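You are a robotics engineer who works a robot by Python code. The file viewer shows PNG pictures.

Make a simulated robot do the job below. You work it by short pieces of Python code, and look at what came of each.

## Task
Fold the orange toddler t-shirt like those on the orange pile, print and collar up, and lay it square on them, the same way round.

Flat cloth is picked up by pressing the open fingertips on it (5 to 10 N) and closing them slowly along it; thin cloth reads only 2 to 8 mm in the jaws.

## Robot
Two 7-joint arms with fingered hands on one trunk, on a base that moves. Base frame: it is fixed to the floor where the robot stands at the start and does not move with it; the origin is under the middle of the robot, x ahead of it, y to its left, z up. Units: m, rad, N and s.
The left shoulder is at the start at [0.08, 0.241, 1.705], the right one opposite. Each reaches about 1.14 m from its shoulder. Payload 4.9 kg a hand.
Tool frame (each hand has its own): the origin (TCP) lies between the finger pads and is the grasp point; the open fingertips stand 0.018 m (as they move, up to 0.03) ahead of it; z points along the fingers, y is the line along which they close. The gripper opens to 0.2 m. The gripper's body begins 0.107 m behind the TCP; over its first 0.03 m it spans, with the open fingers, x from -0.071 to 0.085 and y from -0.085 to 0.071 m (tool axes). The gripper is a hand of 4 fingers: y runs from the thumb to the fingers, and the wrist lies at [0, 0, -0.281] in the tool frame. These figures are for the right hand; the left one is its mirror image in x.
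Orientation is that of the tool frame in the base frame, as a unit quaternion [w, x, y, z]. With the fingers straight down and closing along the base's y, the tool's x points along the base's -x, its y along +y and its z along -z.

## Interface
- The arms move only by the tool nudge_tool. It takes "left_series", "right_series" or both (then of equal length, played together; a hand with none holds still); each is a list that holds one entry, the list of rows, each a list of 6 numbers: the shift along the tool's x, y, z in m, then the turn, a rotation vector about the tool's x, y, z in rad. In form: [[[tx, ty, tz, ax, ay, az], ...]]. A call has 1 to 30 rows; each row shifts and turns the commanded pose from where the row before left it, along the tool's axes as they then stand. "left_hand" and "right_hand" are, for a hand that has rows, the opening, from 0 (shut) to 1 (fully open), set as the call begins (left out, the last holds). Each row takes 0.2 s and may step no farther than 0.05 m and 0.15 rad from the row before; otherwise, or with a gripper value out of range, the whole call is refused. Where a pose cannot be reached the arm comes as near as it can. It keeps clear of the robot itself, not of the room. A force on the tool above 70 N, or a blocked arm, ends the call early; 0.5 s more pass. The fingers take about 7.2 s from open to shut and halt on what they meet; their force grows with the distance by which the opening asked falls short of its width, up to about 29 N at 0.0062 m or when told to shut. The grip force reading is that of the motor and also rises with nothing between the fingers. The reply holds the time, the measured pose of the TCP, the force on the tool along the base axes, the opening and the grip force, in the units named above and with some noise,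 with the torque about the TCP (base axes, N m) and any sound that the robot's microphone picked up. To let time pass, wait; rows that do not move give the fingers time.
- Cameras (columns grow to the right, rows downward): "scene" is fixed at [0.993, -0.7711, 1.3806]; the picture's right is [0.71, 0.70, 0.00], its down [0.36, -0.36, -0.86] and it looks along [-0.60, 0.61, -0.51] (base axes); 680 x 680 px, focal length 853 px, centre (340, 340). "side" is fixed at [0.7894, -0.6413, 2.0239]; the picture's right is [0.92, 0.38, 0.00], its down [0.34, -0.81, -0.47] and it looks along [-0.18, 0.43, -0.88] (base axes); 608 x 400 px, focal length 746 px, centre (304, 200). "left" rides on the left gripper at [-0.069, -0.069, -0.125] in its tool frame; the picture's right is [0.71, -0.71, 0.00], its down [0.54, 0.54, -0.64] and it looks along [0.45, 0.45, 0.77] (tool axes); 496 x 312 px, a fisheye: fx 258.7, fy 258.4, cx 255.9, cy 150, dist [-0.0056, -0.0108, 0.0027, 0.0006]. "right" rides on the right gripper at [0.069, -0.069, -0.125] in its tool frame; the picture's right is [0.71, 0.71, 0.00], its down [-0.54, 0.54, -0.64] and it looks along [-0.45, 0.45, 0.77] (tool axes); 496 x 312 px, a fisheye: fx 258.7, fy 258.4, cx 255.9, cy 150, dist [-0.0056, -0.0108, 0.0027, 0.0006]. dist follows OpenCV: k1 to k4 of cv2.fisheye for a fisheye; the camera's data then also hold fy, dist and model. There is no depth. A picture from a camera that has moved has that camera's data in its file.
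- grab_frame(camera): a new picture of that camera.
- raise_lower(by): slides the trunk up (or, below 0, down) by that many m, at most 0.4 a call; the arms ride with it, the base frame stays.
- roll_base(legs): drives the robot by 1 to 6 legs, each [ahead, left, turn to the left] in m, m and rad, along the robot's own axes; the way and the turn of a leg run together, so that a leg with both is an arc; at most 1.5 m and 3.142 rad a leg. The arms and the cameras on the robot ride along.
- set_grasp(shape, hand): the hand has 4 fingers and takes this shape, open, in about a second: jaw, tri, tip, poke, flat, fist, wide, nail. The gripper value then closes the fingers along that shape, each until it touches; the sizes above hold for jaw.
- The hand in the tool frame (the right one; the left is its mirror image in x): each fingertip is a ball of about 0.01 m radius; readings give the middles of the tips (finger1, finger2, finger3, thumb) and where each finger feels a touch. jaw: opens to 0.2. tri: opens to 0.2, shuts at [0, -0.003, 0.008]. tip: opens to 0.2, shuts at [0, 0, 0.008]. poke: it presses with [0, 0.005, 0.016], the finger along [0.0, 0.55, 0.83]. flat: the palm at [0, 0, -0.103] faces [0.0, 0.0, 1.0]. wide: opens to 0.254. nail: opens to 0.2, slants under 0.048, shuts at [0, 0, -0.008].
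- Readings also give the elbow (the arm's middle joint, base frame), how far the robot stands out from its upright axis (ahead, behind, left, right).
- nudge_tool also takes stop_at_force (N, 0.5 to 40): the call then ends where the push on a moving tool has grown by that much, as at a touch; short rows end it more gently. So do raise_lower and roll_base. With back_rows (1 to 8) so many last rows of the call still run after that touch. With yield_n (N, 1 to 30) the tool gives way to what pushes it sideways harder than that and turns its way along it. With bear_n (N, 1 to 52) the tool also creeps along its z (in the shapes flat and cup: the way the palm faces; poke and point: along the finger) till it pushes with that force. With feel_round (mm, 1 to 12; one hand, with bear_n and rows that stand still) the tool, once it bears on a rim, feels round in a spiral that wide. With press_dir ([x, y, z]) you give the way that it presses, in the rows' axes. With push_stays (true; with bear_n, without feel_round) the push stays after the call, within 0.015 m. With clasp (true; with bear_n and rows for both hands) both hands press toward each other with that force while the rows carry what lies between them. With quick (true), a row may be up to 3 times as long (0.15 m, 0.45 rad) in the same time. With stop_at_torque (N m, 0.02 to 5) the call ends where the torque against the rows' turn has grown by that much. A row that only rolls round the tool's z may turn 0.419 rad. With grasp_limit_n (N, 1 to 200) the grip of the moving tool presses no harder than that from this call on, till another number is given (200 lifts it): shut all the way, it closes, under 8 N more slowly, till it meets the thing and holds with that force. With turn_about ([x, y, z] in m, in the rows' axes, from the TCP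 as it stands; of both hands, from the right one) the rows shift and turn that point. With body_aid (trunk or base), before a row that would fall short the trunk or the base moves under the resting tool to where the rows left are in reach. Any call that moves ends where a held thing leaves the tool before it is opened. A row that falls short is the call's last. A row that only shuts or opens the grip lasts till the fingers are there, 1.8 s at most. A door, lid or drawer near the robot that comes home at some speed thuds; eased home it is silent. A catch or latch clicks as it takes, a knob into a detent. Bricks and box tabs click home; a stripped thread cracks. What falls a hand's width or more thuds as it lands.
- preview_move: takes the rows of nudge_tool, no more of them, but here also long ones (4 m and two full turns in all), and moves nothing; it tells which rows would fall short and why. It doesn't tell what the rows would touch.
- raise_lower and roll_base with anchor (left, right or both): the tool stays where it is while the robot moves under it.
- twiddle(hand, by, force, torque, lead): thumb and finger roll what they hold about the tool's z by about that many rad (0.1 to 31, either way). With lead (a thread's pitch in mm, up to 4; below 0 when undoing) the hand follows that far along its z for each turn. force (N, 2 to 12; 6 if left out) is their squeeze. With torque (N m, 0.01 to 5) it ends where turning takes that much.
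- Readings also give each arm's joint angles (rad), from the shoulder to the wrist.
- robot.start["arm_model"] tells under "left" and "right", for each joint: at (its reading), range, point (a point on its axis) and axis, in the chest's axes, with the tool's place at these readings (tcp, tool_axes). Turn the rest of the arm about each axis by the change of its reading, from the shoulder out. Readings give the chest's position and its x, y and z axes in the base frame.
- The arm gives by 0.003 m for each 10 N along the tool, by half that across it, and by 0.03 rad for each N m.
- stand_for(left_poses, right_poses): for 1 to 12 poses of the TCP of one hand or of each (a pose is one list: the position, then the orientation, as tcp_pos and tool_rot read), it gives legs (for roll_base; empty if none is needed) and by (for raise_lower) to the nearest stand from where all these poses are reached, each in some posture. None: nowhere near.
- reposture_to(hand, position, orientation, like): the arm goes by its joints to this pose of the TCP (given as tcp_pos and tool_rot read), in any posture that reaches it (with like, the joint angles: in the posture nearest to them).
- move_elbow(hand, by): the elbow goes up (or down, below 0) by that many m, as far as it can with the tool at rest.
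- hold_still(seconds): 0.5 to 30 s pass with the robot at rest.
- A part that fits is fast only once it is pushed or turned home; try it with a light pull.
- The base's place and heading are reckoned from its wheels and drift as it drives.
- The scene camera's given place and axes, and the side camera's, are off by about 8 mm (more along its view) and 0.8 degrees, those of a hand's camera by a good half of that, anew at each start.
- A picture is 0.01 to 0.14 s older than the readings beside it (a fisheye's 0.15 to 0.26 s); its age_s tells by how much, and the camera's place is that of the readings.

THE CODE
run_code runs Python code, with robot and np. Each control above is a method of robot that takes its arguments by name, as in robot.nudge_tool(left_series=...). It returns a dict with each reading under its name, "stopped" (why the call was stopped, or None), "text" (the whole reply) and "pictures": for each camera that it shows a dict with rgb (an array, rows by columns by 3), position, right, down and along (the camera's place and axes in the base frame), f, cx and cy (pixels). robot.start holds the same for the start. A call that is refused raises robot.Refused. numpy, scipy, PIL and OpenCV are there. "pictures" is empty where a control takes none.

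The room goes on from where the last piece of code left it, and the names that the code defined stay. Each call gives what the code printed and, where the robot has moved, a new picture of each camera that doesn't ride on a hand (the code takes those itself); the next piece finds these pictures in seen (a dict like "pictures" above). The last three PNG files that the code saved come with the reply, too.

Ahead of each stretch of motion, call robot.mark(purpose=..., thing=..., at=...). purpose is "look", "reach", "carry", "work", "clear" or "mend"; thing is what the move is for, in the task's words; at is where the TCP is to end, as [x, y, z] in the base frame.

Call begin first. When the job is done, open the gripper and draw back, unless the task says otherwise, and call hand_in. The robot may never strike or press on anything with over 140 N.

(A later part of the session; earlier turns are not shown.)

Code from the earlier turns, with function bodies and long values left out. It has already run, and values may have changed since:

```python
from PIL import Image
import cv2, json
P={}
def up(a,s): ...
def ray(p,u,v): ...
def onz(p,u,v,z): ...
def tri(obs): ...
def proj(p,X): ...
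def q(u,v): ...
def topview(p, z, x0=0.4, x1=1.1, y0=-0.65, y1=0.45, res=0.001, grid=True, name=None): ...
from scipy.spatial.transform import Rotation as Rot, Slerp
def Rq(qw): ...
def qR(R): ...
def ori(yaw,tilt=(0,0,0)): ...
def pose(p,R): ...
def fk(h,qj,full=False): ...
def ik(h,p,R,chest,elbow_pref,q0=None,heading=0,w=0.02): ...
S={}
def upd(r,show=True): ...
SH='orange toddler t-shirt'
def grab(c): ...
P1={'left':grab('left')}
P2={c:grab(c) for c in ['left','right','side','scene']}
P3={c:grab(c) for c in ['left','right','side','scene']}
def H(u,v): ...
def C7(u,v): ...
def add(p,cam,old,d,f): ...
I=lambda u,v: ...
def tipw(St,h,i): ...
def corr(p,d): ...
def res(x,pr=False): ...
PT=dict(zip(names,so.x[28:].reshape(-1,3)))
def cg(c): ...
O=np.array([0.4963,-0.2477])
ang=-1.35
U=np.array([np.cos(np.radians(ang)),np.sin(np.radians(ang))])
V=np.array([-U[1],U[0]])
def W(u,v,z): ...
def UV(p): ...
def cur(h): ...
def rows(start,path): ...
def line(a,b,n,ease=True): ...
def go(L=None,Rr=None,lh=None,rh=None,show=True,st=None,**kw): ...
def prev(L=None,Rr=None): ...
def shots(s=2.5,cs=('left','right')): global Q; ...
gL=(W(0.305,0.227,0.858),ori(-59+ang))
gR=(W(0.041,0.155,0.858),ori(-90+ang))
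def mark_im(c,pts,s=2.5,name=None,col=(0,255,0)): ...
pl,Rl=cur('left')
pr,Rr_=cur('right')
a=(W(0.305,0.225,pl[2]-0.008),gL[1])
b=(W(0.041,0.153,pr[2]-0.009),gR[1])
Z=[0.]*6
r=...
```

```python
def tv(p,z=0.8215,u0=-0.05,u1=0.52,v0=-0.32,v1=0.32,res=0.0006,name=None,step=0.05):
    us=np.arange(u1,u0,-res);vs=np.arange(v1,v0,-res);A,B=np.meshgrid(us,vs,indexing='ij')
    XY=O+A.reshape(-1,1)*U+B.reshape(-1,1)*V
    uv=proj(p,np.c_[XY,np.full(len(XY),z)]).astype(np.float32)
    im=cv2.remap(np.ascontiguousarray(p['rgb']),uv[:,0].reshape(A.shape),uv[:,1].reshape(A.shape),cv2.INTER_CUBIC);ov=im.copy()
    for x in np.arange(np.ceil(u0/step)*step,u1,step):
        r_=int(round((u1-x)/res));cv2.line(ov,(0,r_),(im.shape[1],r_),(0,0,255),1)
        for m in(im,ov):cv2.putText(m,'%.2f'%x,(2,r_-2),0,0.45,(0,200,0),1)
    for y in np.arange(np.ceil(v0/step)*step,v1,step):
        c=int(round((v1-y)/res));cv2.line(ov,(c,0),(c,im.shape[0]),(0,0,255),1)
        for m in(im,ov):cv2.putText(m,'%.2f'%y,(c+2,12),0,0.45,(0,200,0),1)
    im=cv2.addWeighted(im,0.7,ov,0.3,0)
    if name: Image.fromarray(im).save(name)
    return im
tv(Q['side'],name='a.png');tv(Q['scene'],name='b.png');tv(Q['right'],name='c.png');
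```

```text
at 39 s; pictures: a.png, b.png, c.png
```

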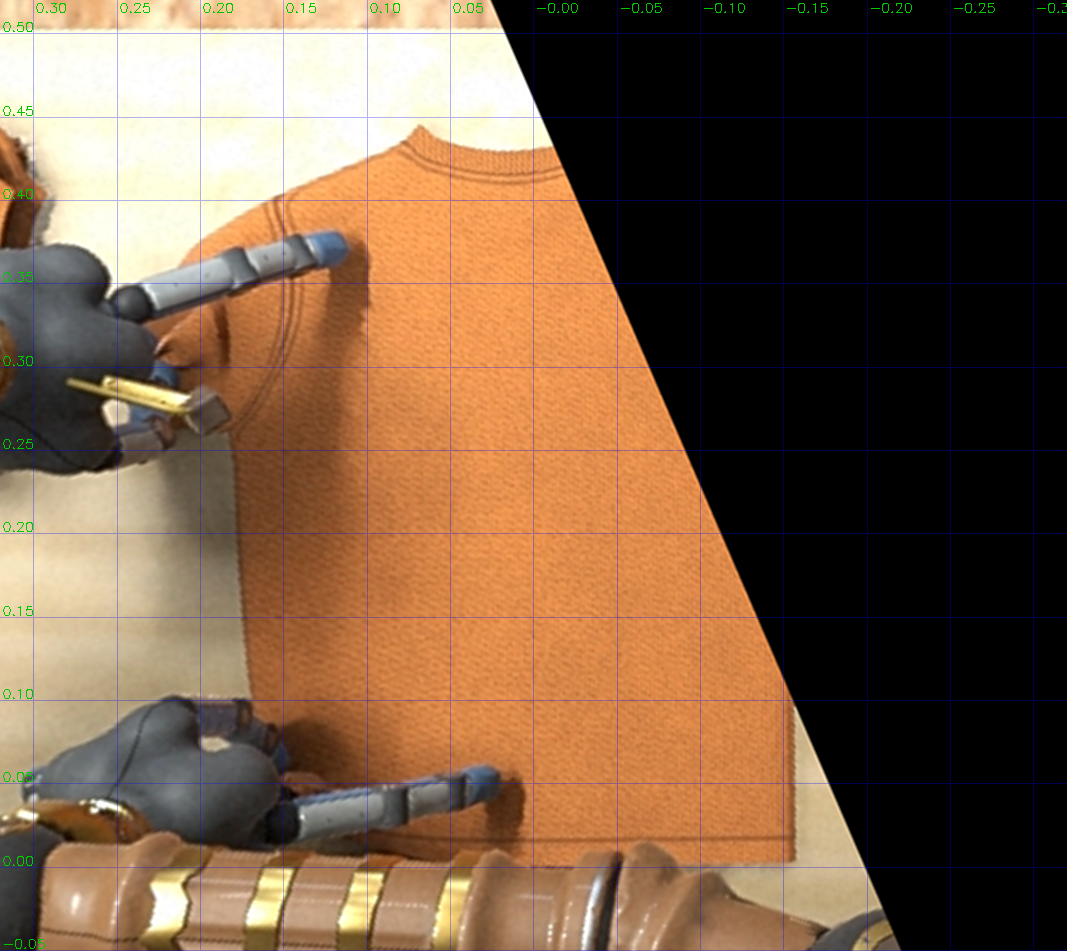

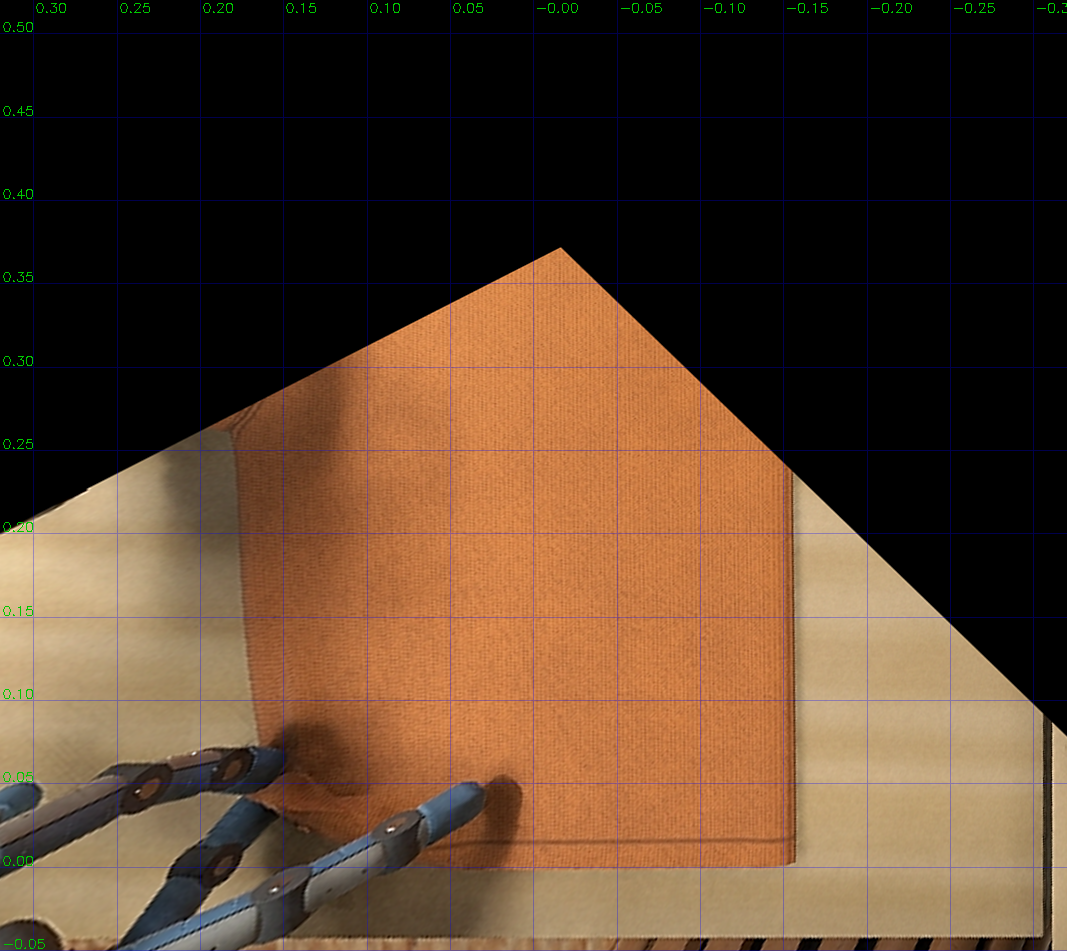

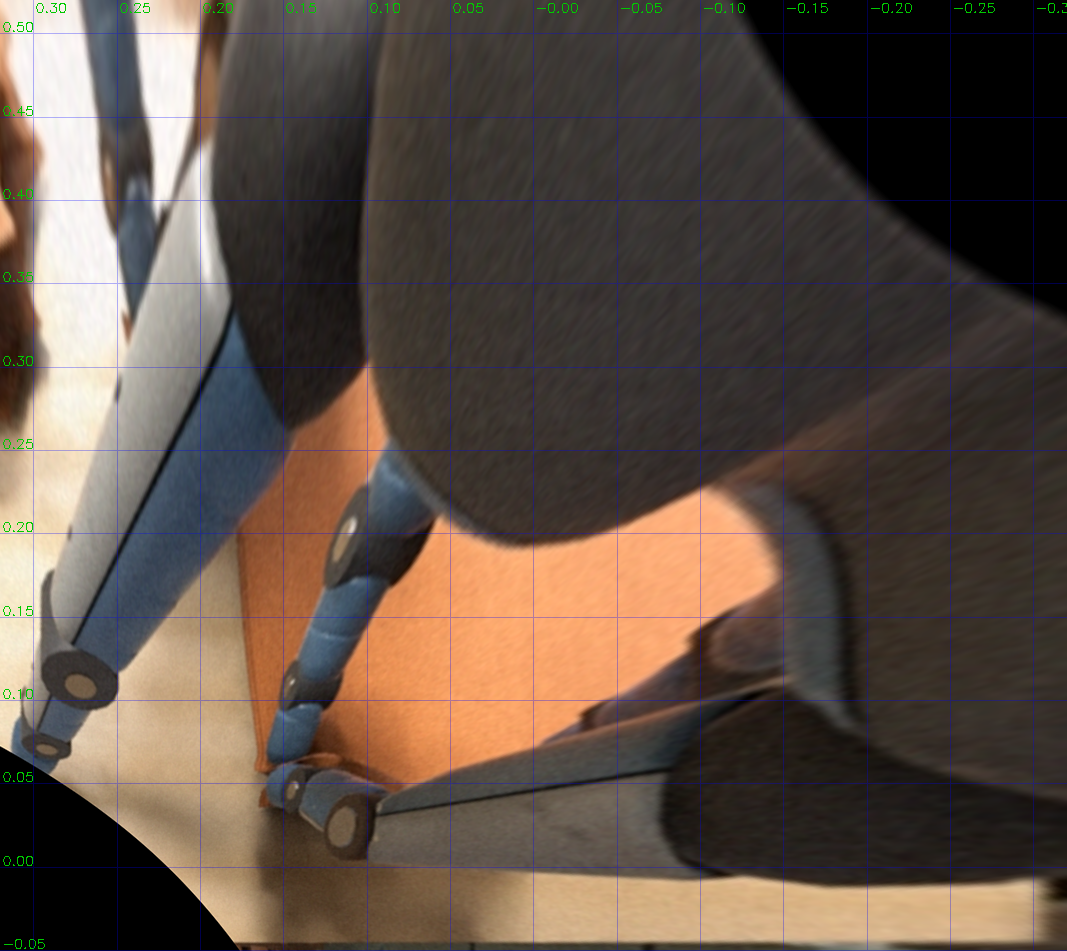

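```python
def arc(u0,u1,vf,r0,r1,hh,z0,z1,y0,y1,sg,ths):
    out=[]
    for th in ths:
        t=th/180;c=np.cos(np.radians(th));s_=np.sin(np.radians(th))
        v=vf+sg*(r0 if c>0 else r1)*c
        z=z0+(z1-z0)*t+hh*s_
        out.append((W(u0+(u1-u0)*min(1,2*t),v,z),ori(y0+(y1-y0)*(1-c)/2+ang)))
    return out
fL=lambda ths:arc(0.305,0.307,0.098,0.127,0.137,0.098,0.840,0.853,-59,-121,1,ths)
fR=lambda ths:arc(0.057,0.041,0.095,0.058,0.066,0.038,0.8417,0.850,-90,-90,1,ths)
ths=np.linspace(0,180,25)[1:]
prev(fL(ths),fR(ths))
robot.mark(purpose='work',thing=SH,at=[float(v) for v in fL([180])[0][0]])
r=go(fL(ths[:12]),fR(ths[:12]));shots()
```

```text
every row is in reach
left fingertips at the last pose, as now bent (base frame): [[0.733, -0.4, 0.851], [0.809, -0.298, 0.843], [0.869, -0.186, 0.85], [0.792, -0.288, 0.843]]
right fingertips at the last pose, as now bent (base frame): [[0.543, -0.092, 0.847], [0.549, -0.22, 0.839], [0.535, -0.348, 0.848], [0.529, -0.22, 0.839]]
t 42.1 stopped None
  left [0.8045, -0.1573, 0.942] yaw -91.5 z [-0. -0. -1.] F [-0.9, -0.7, 0.1] w 0.0 g 29.0 elb [0.578, 0.192, 1.257] q [0.56, 1.038, -1.63, 1.625, 1.037, -1.543, 1.066]
  right [0.5413, -0.1542, 0.8814] yaw -91.7 z [-0.01 -0.01 -1.  ] F [-0.9, 1.7, 1.0] w 0.0 g 29.4 elb [0.478, -0.562, 1.128] q [0.539, 0.668, -1.836, 1.984, 0.653, -1.742, 1.515]
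at 42 s; pictures: scene, side, left.png, right.png
```

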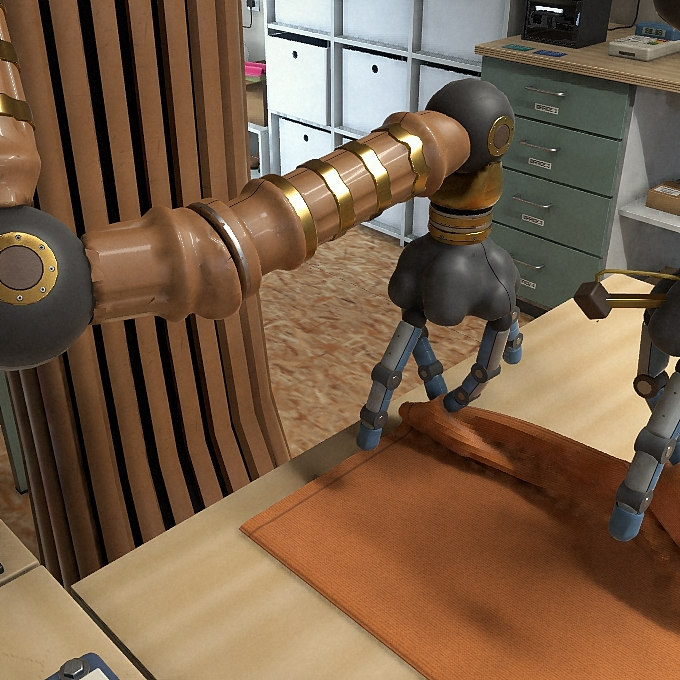

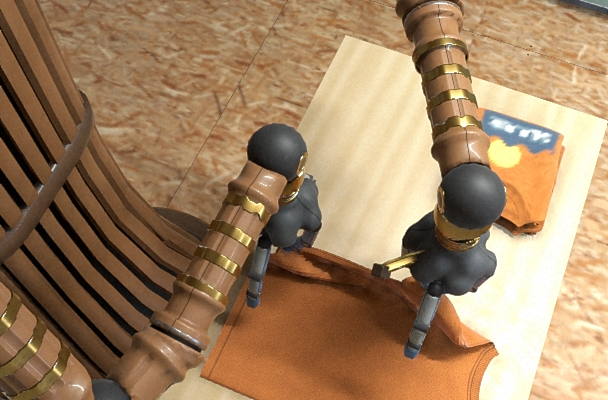

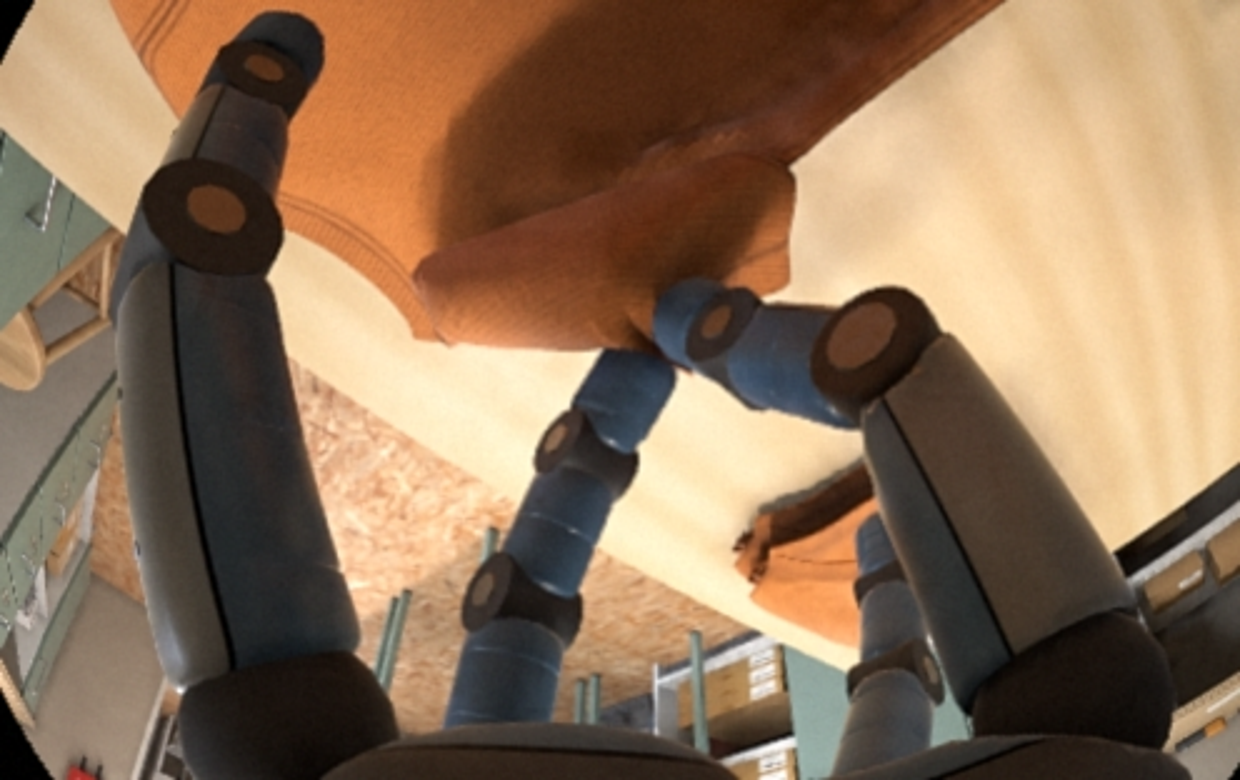

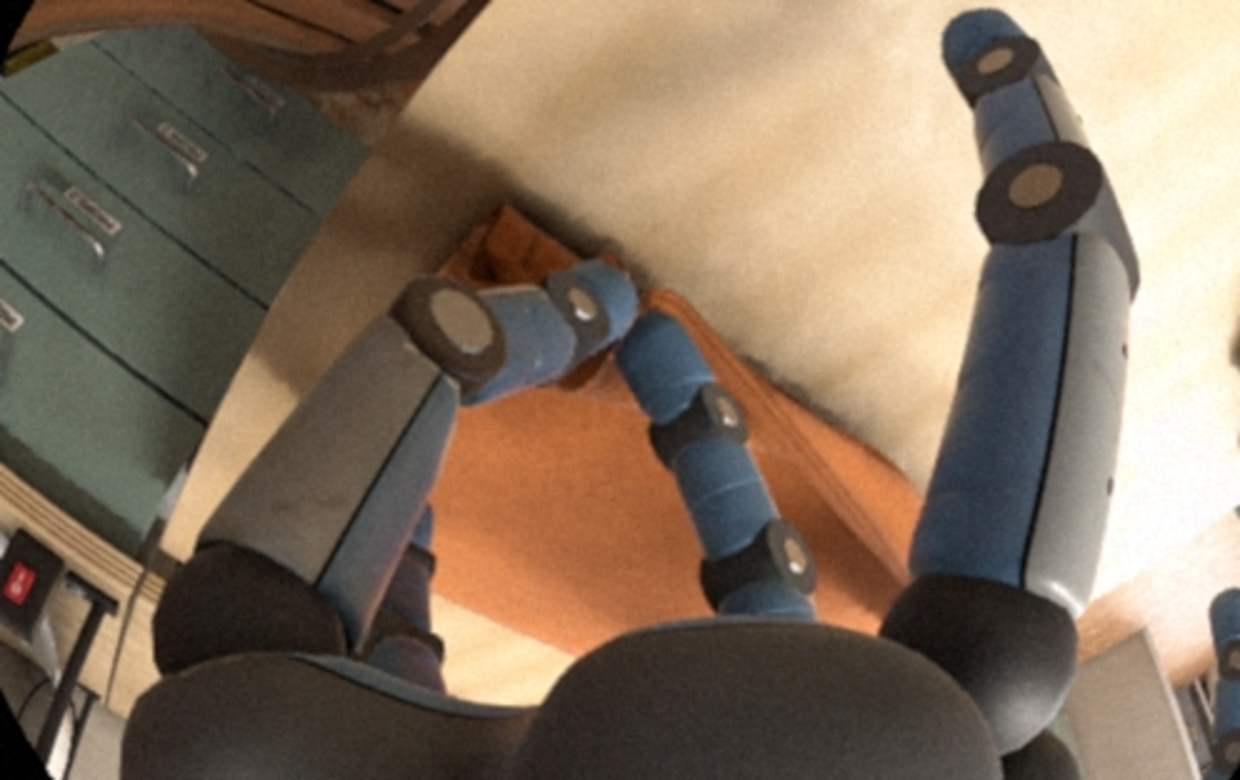

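```python
print(S['left_fingertips'],S['right_fingertips'])
def crop(c,x0,y0,x1,y1,s,name): up(Q[c]['rgb'][y0:y1,x0:x1],s).save(name)
crop('scene',330,300,680,620,3.5,'a.png');crop('side',190,200,530,400,4,'b.png');tv(Q['side'],name='c.png');
print(UV(onz(Q['right'],*H(505,205),0.826)),UV(onz(Q['right'],*H(860,440),0.826)))
```

```text
[[-0.1162, 0.0, 0.0055], [0.0016, 0.0088, 0.0072], [0.1158, 0.0002, 0.0053], [-0.0002, -0.0111, 0.0085]] [[0.1153, 0.0008, 0.0057], [-0.0002, 0.0102, 0.0088], [-0.1156, 0.0004, 0.0065], [-0.0004, -0.0094, 0.0092]]
[0.0016 0.0781] [0.1774 0.1003]
at 42 s; pictures: a.png, b.png, c.png
```

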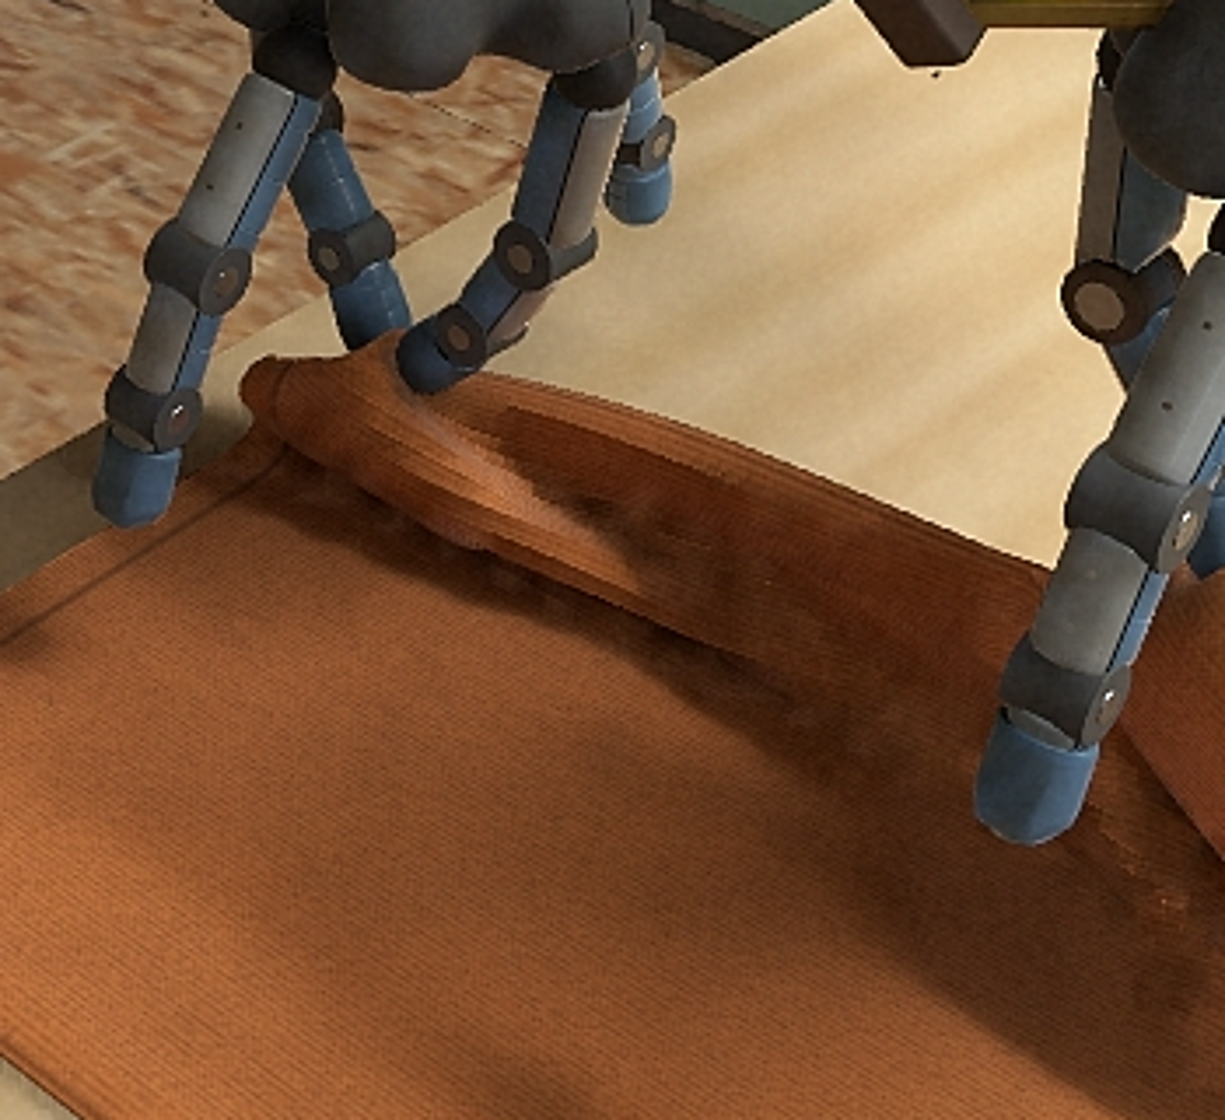

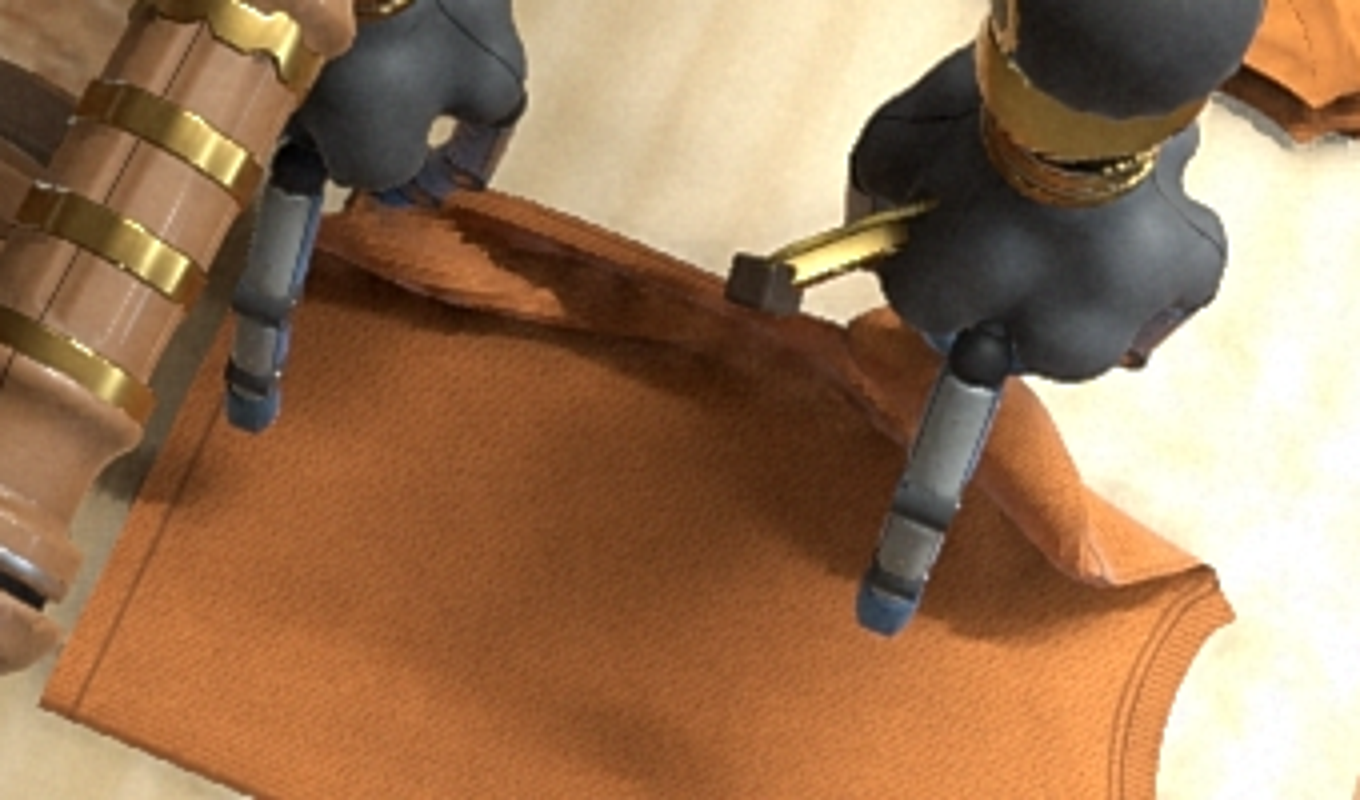

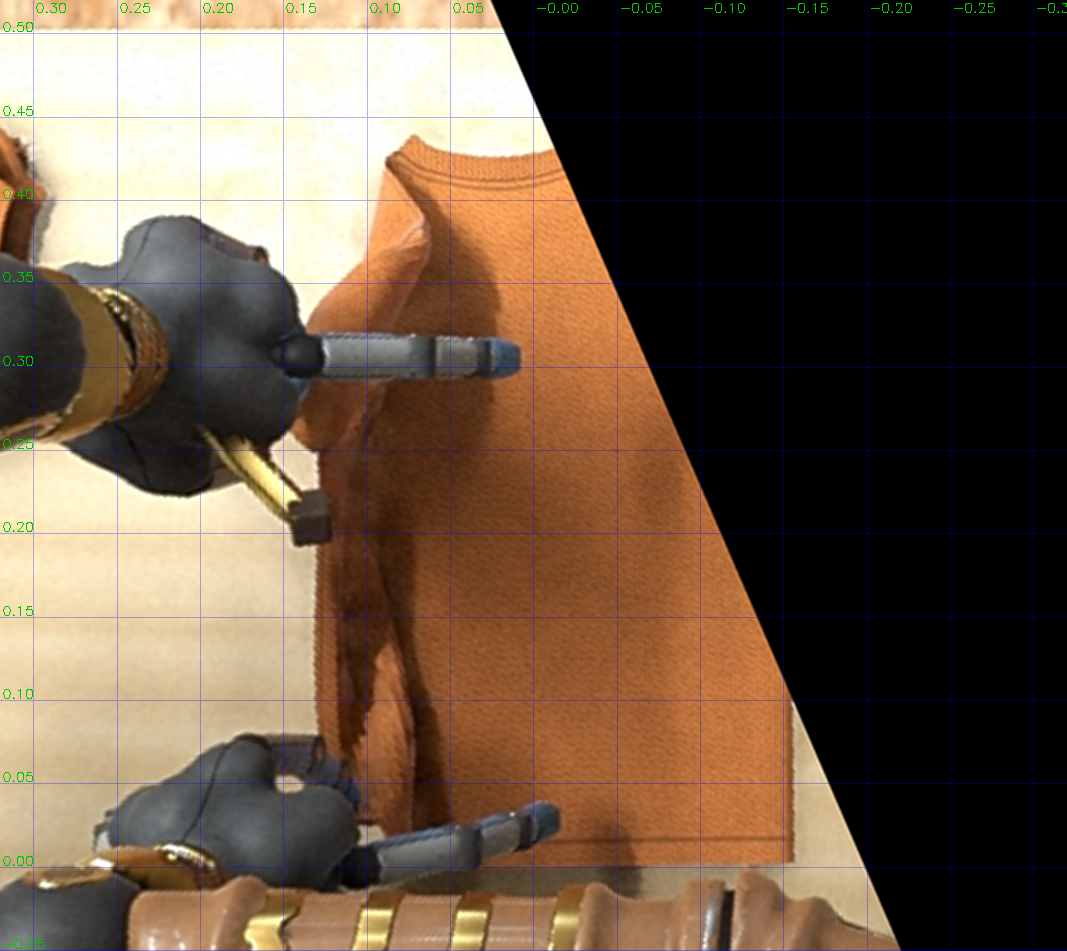

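```python
def ell(st,end,n):
    # quarter ellipse from the apex: sideways first, then down
    out=[];sl=Slerp([0,1],Rot.concatenate([st[1],end[1]]))
    for i in range(1,n+1):
        t=i/n;a=t*np.pi/2
        p=np.array(st[0])+(np.array(end[0])-st[0])*np.array([0.5*np.sin(a)+0.5*t,0.5*np.sin(a)+0.5*t,0.5*(1-np.cos(a))+0.5*t])
        out.append((p,sl(t)))
    return out
def tl(d): return tuple(np.r_[U,0]*d)
eL=(W(0.312,0.005,0.878),ori(-112+ang,tl(14)));eR=(W(0.050,0.066,0.862),ori(-90+ang,tl(8)))
print(eL[1].apply([0,0,1]),eL[0]+eL[1].apply([-0.115,0,0.008]),eR[0]+eR[1].apply([-0.115,0,0.008]))
r=go(ell(cur('left'),eL,10),ell(cur('right'),eR,10));shots(cs=())
def look():
    crop('scene',230,300,680,680,2.8,'a.png');tv(Q['side'],name='b.png')
    Image.fromarray(np.vstack([np.array(up(Q[c]['rgb'],2.2)) for c in('left','right')])).save('c.png')
look()
```

```text
[ 0.00569962  0.24185475 -0.97029573] [ 0.76287153 -0.35053242  0.84444244] [ 0.54518429 -0.29563245  0.83807295]
t 43.1 stopped stopped in row 2 (right hand): the arm was blocked (forearm on something outside); the commanded pose is now the measured one
  left [0.8045, -0.1607, 0.9415] yaw -92.1 z [-0.  0. -1.] F [-0.6, 0.4, 0.2] w 0.0 g 28.5 elb [0.581, 0.188, 1.257] q [0.548, 1.044, -1.63, 1.618, 1.038, -1.546, 1.061]
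  right [0.5407, -0.1546, 0.8817] yaw -91.6 z [-0. -0. -1.] F [0.0, 1.0, 0.0] w 0.0 g 29.0 elb [0.477, -0.564, 1.127] q [0.545, 0.668, -1.841, 1.99, 0.651, -1.74, 1.515]
at 43 s; pictures: scene, side, a.png, b.png, c.png
```

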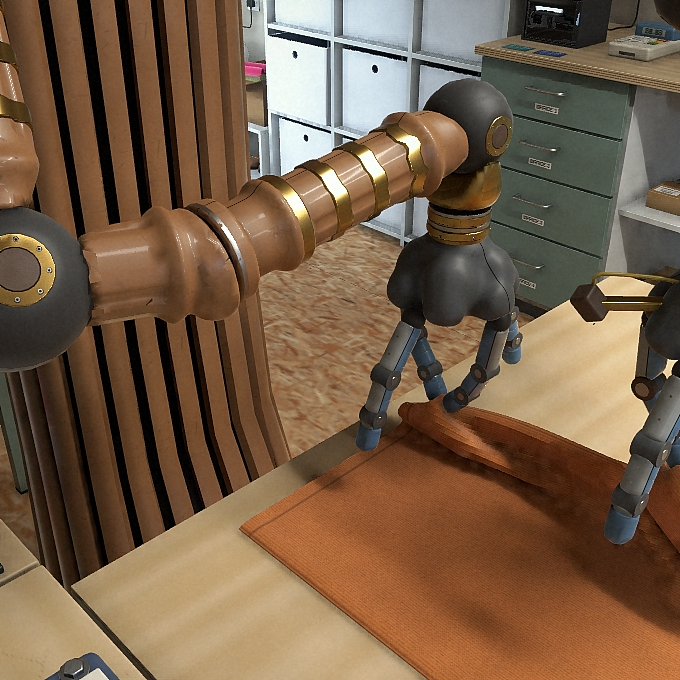

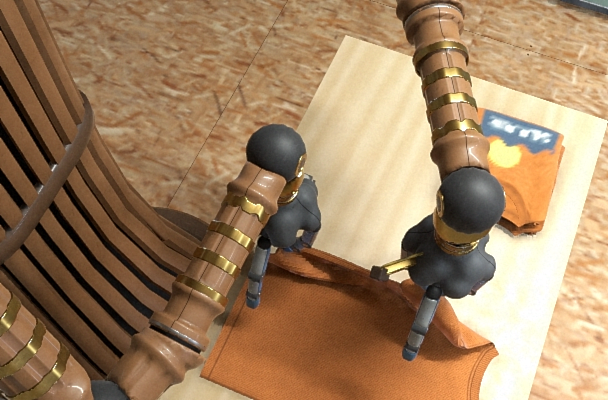

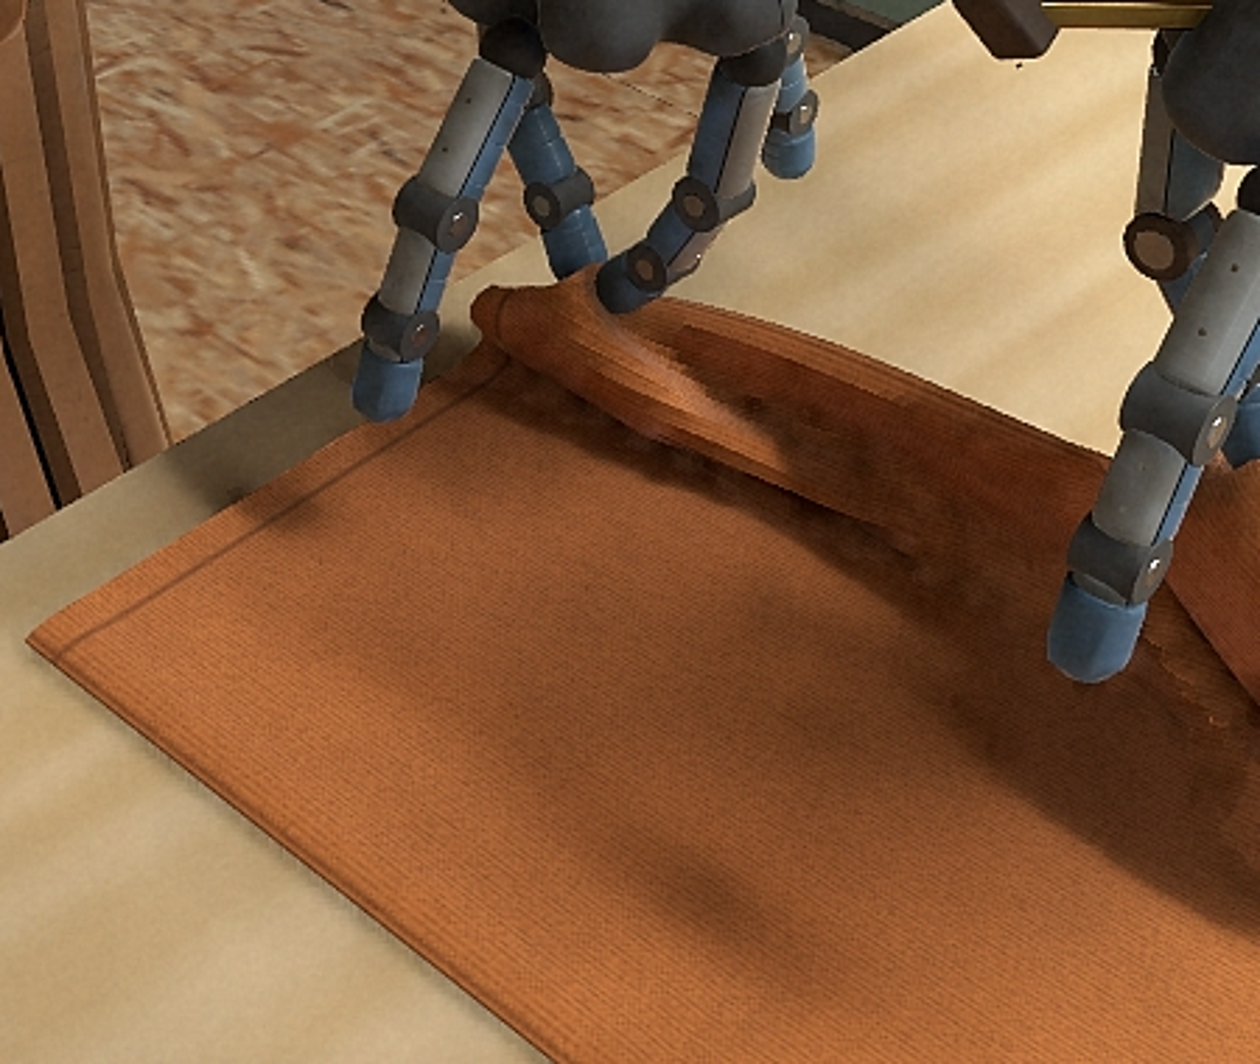

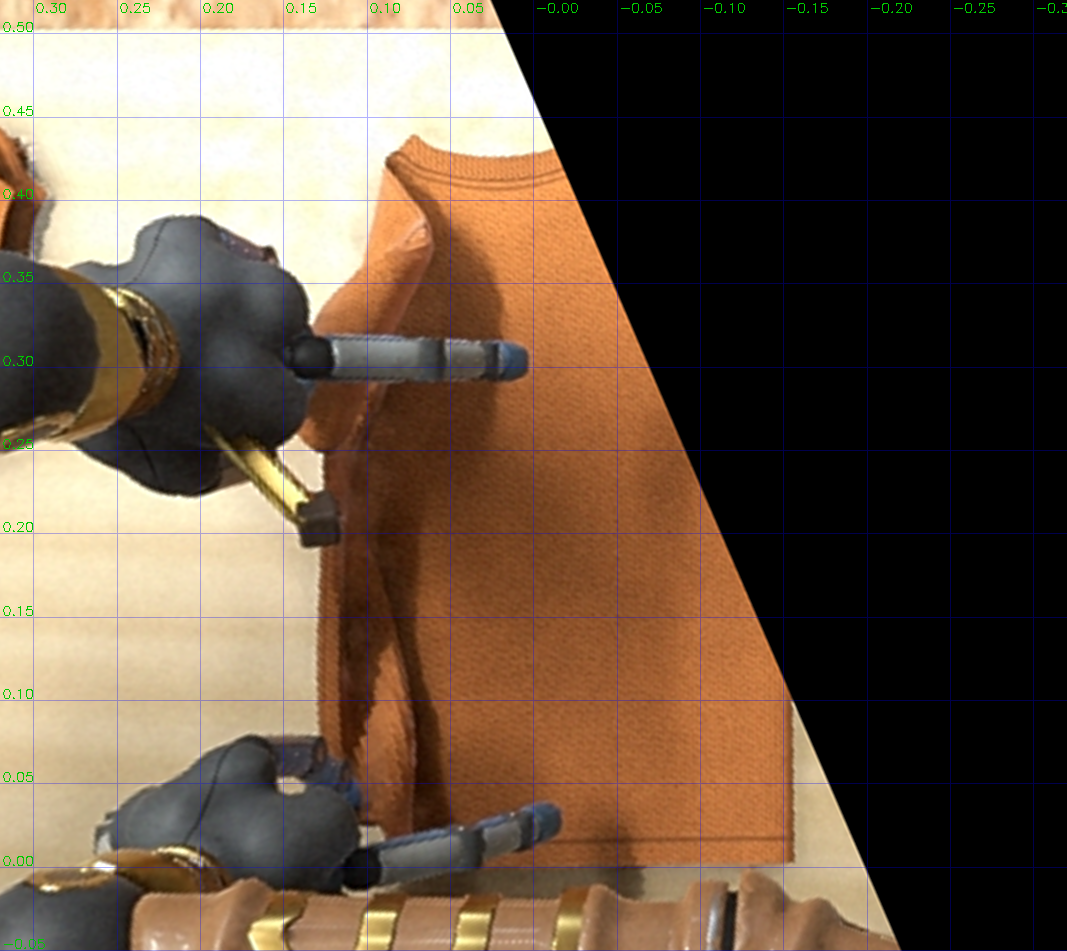

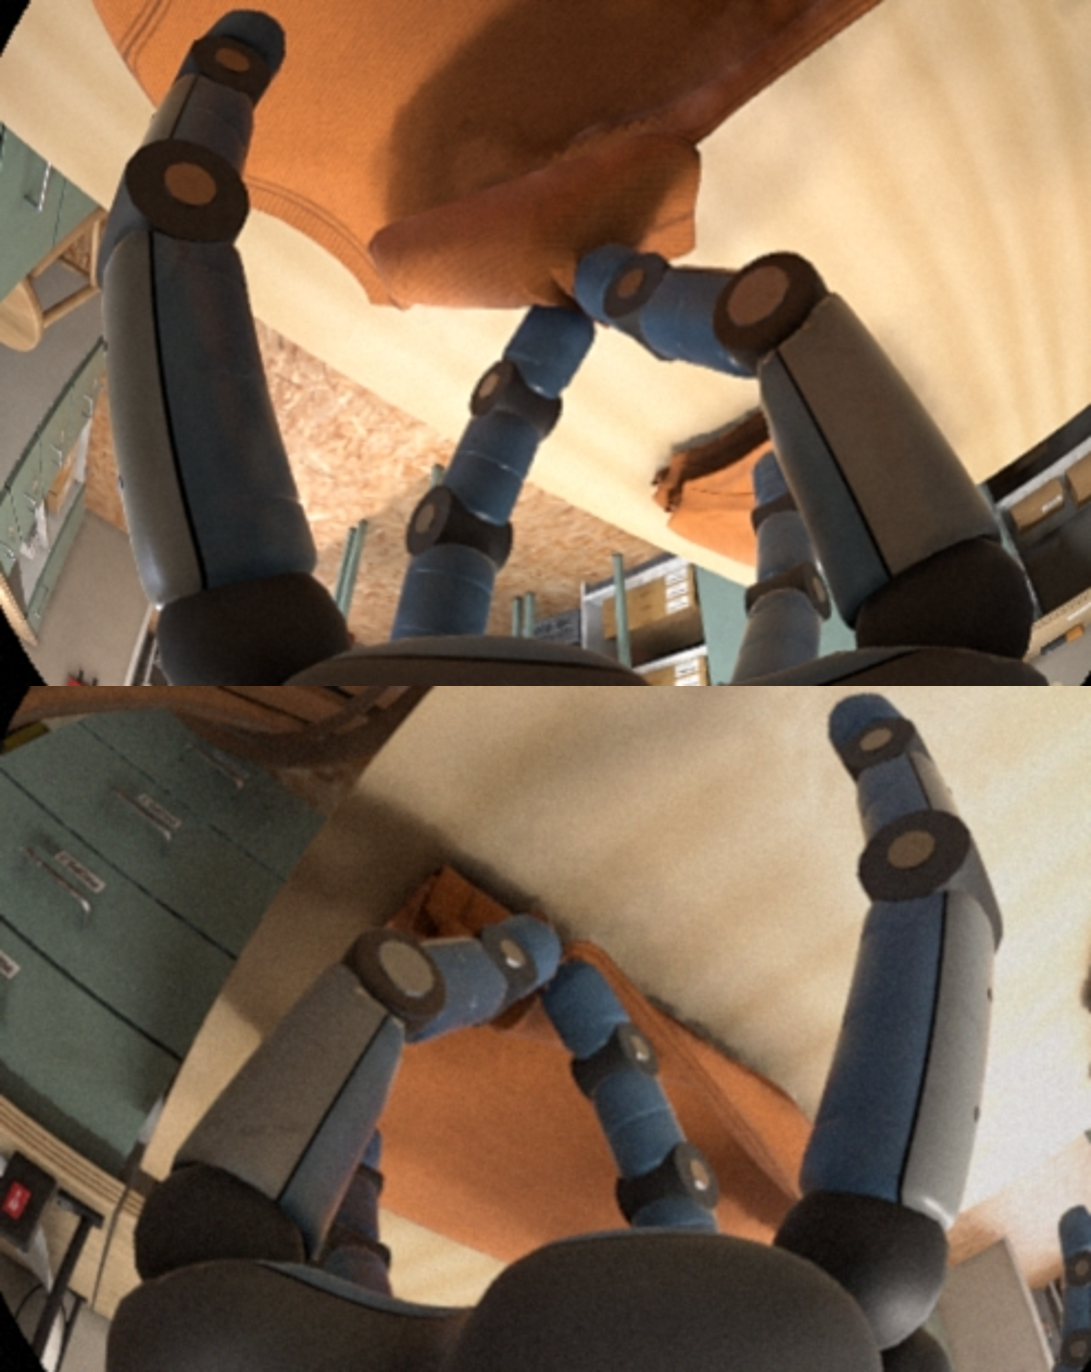

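```python
print(r['text'])
def gam(a,g=0.6): return (255*(a/255.)**g).astype(np.uint8)
up(gam(P1['right']['rgb']),2.5).save('a.png')
up(np.hstack([gam(P2['right']['rgb'][100:312,0:170]),gam(P3['right']['rgb'][100:312,0:170])]),4.3).save('b.png')
up(gam(P['right']['rgb'][0:200,0:260]),5).save('c.png')
```

```text
t: 43.1
left_tcp_pos: [0.8045, -0.1607, 0.9415]
left_tool_rot: [-0.002, 0.72, 0.694, -0.001]
left_wrist_force: [-0.6, 0.4, 0.2]
left_ft_torque: [-0.03, -0.21, 0.11]
left_width: 0.0
left_grasp_force: 28.5
left_shape: tip
left_fingertips: [[-0.1162, 0.0, 0.0055], [0.0016, 0.0088, 0.0072], [0.1158, 0.0002, 0.0053], [-0.0002, -0.0111, 0.0085]]
left_joint angles: [0.548, 1.044, -1.63, 1.618, 1.038, -1.546, 1.061]
left_elbow: [0.581, 0.188, 1.257]
right_tcp_pos: [0.5407, -0.1546, 0.8817]
right_tool_rot: [-0.001, 0.717, 0.697, -0.002]
right_wrist_force: [0.0, 1.0, 0.0]
right_ft_torque: [-0.23, -0.2, -0.05]
right_width: 0.0
right_grasp_force: 29.0
right_shape: tip
right_fingertips: [[0.1153, 0.0008, 0.0057], [-0.0002, 0.0102, 0.0088], [-0.1156, 0.0004, 0.0065], [-0.0004, -0.0094, 0.0092]]
right_joint angles: [0.545, 0.668, -1.841, 1.99, 0.651, -1.74, 1.515]
right_elbow: [0.477, -0.564, 1.127]
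left joints allow a turn about the tool's z of: [4.189, -2.443]
right joints allow a turn about the tool's z of: [2.443, -5.236]
the right forearm leant on something, up to 22 N
trunk travel left (down, up): [-0.503, 0.337]
robot x, y, heading: [0.1441, -0.2184, -0.001]
stands out: [0.73, 0.3, 0.49, 0.41]
chest position: [0.1547, -0.215, 1.4846]
chest axes: [[1.0, -0.0052, -0.004], [0.0052, 1.0, -0.0008], [0.004, 0.0008, 1.0]]
stops so far: 1
stopped in row 2 (right hand): the arm was blocked (forearm on something outside); the commanded pose is now the measured one
at 43 s; pictures: a.png, b.png, c.png
```

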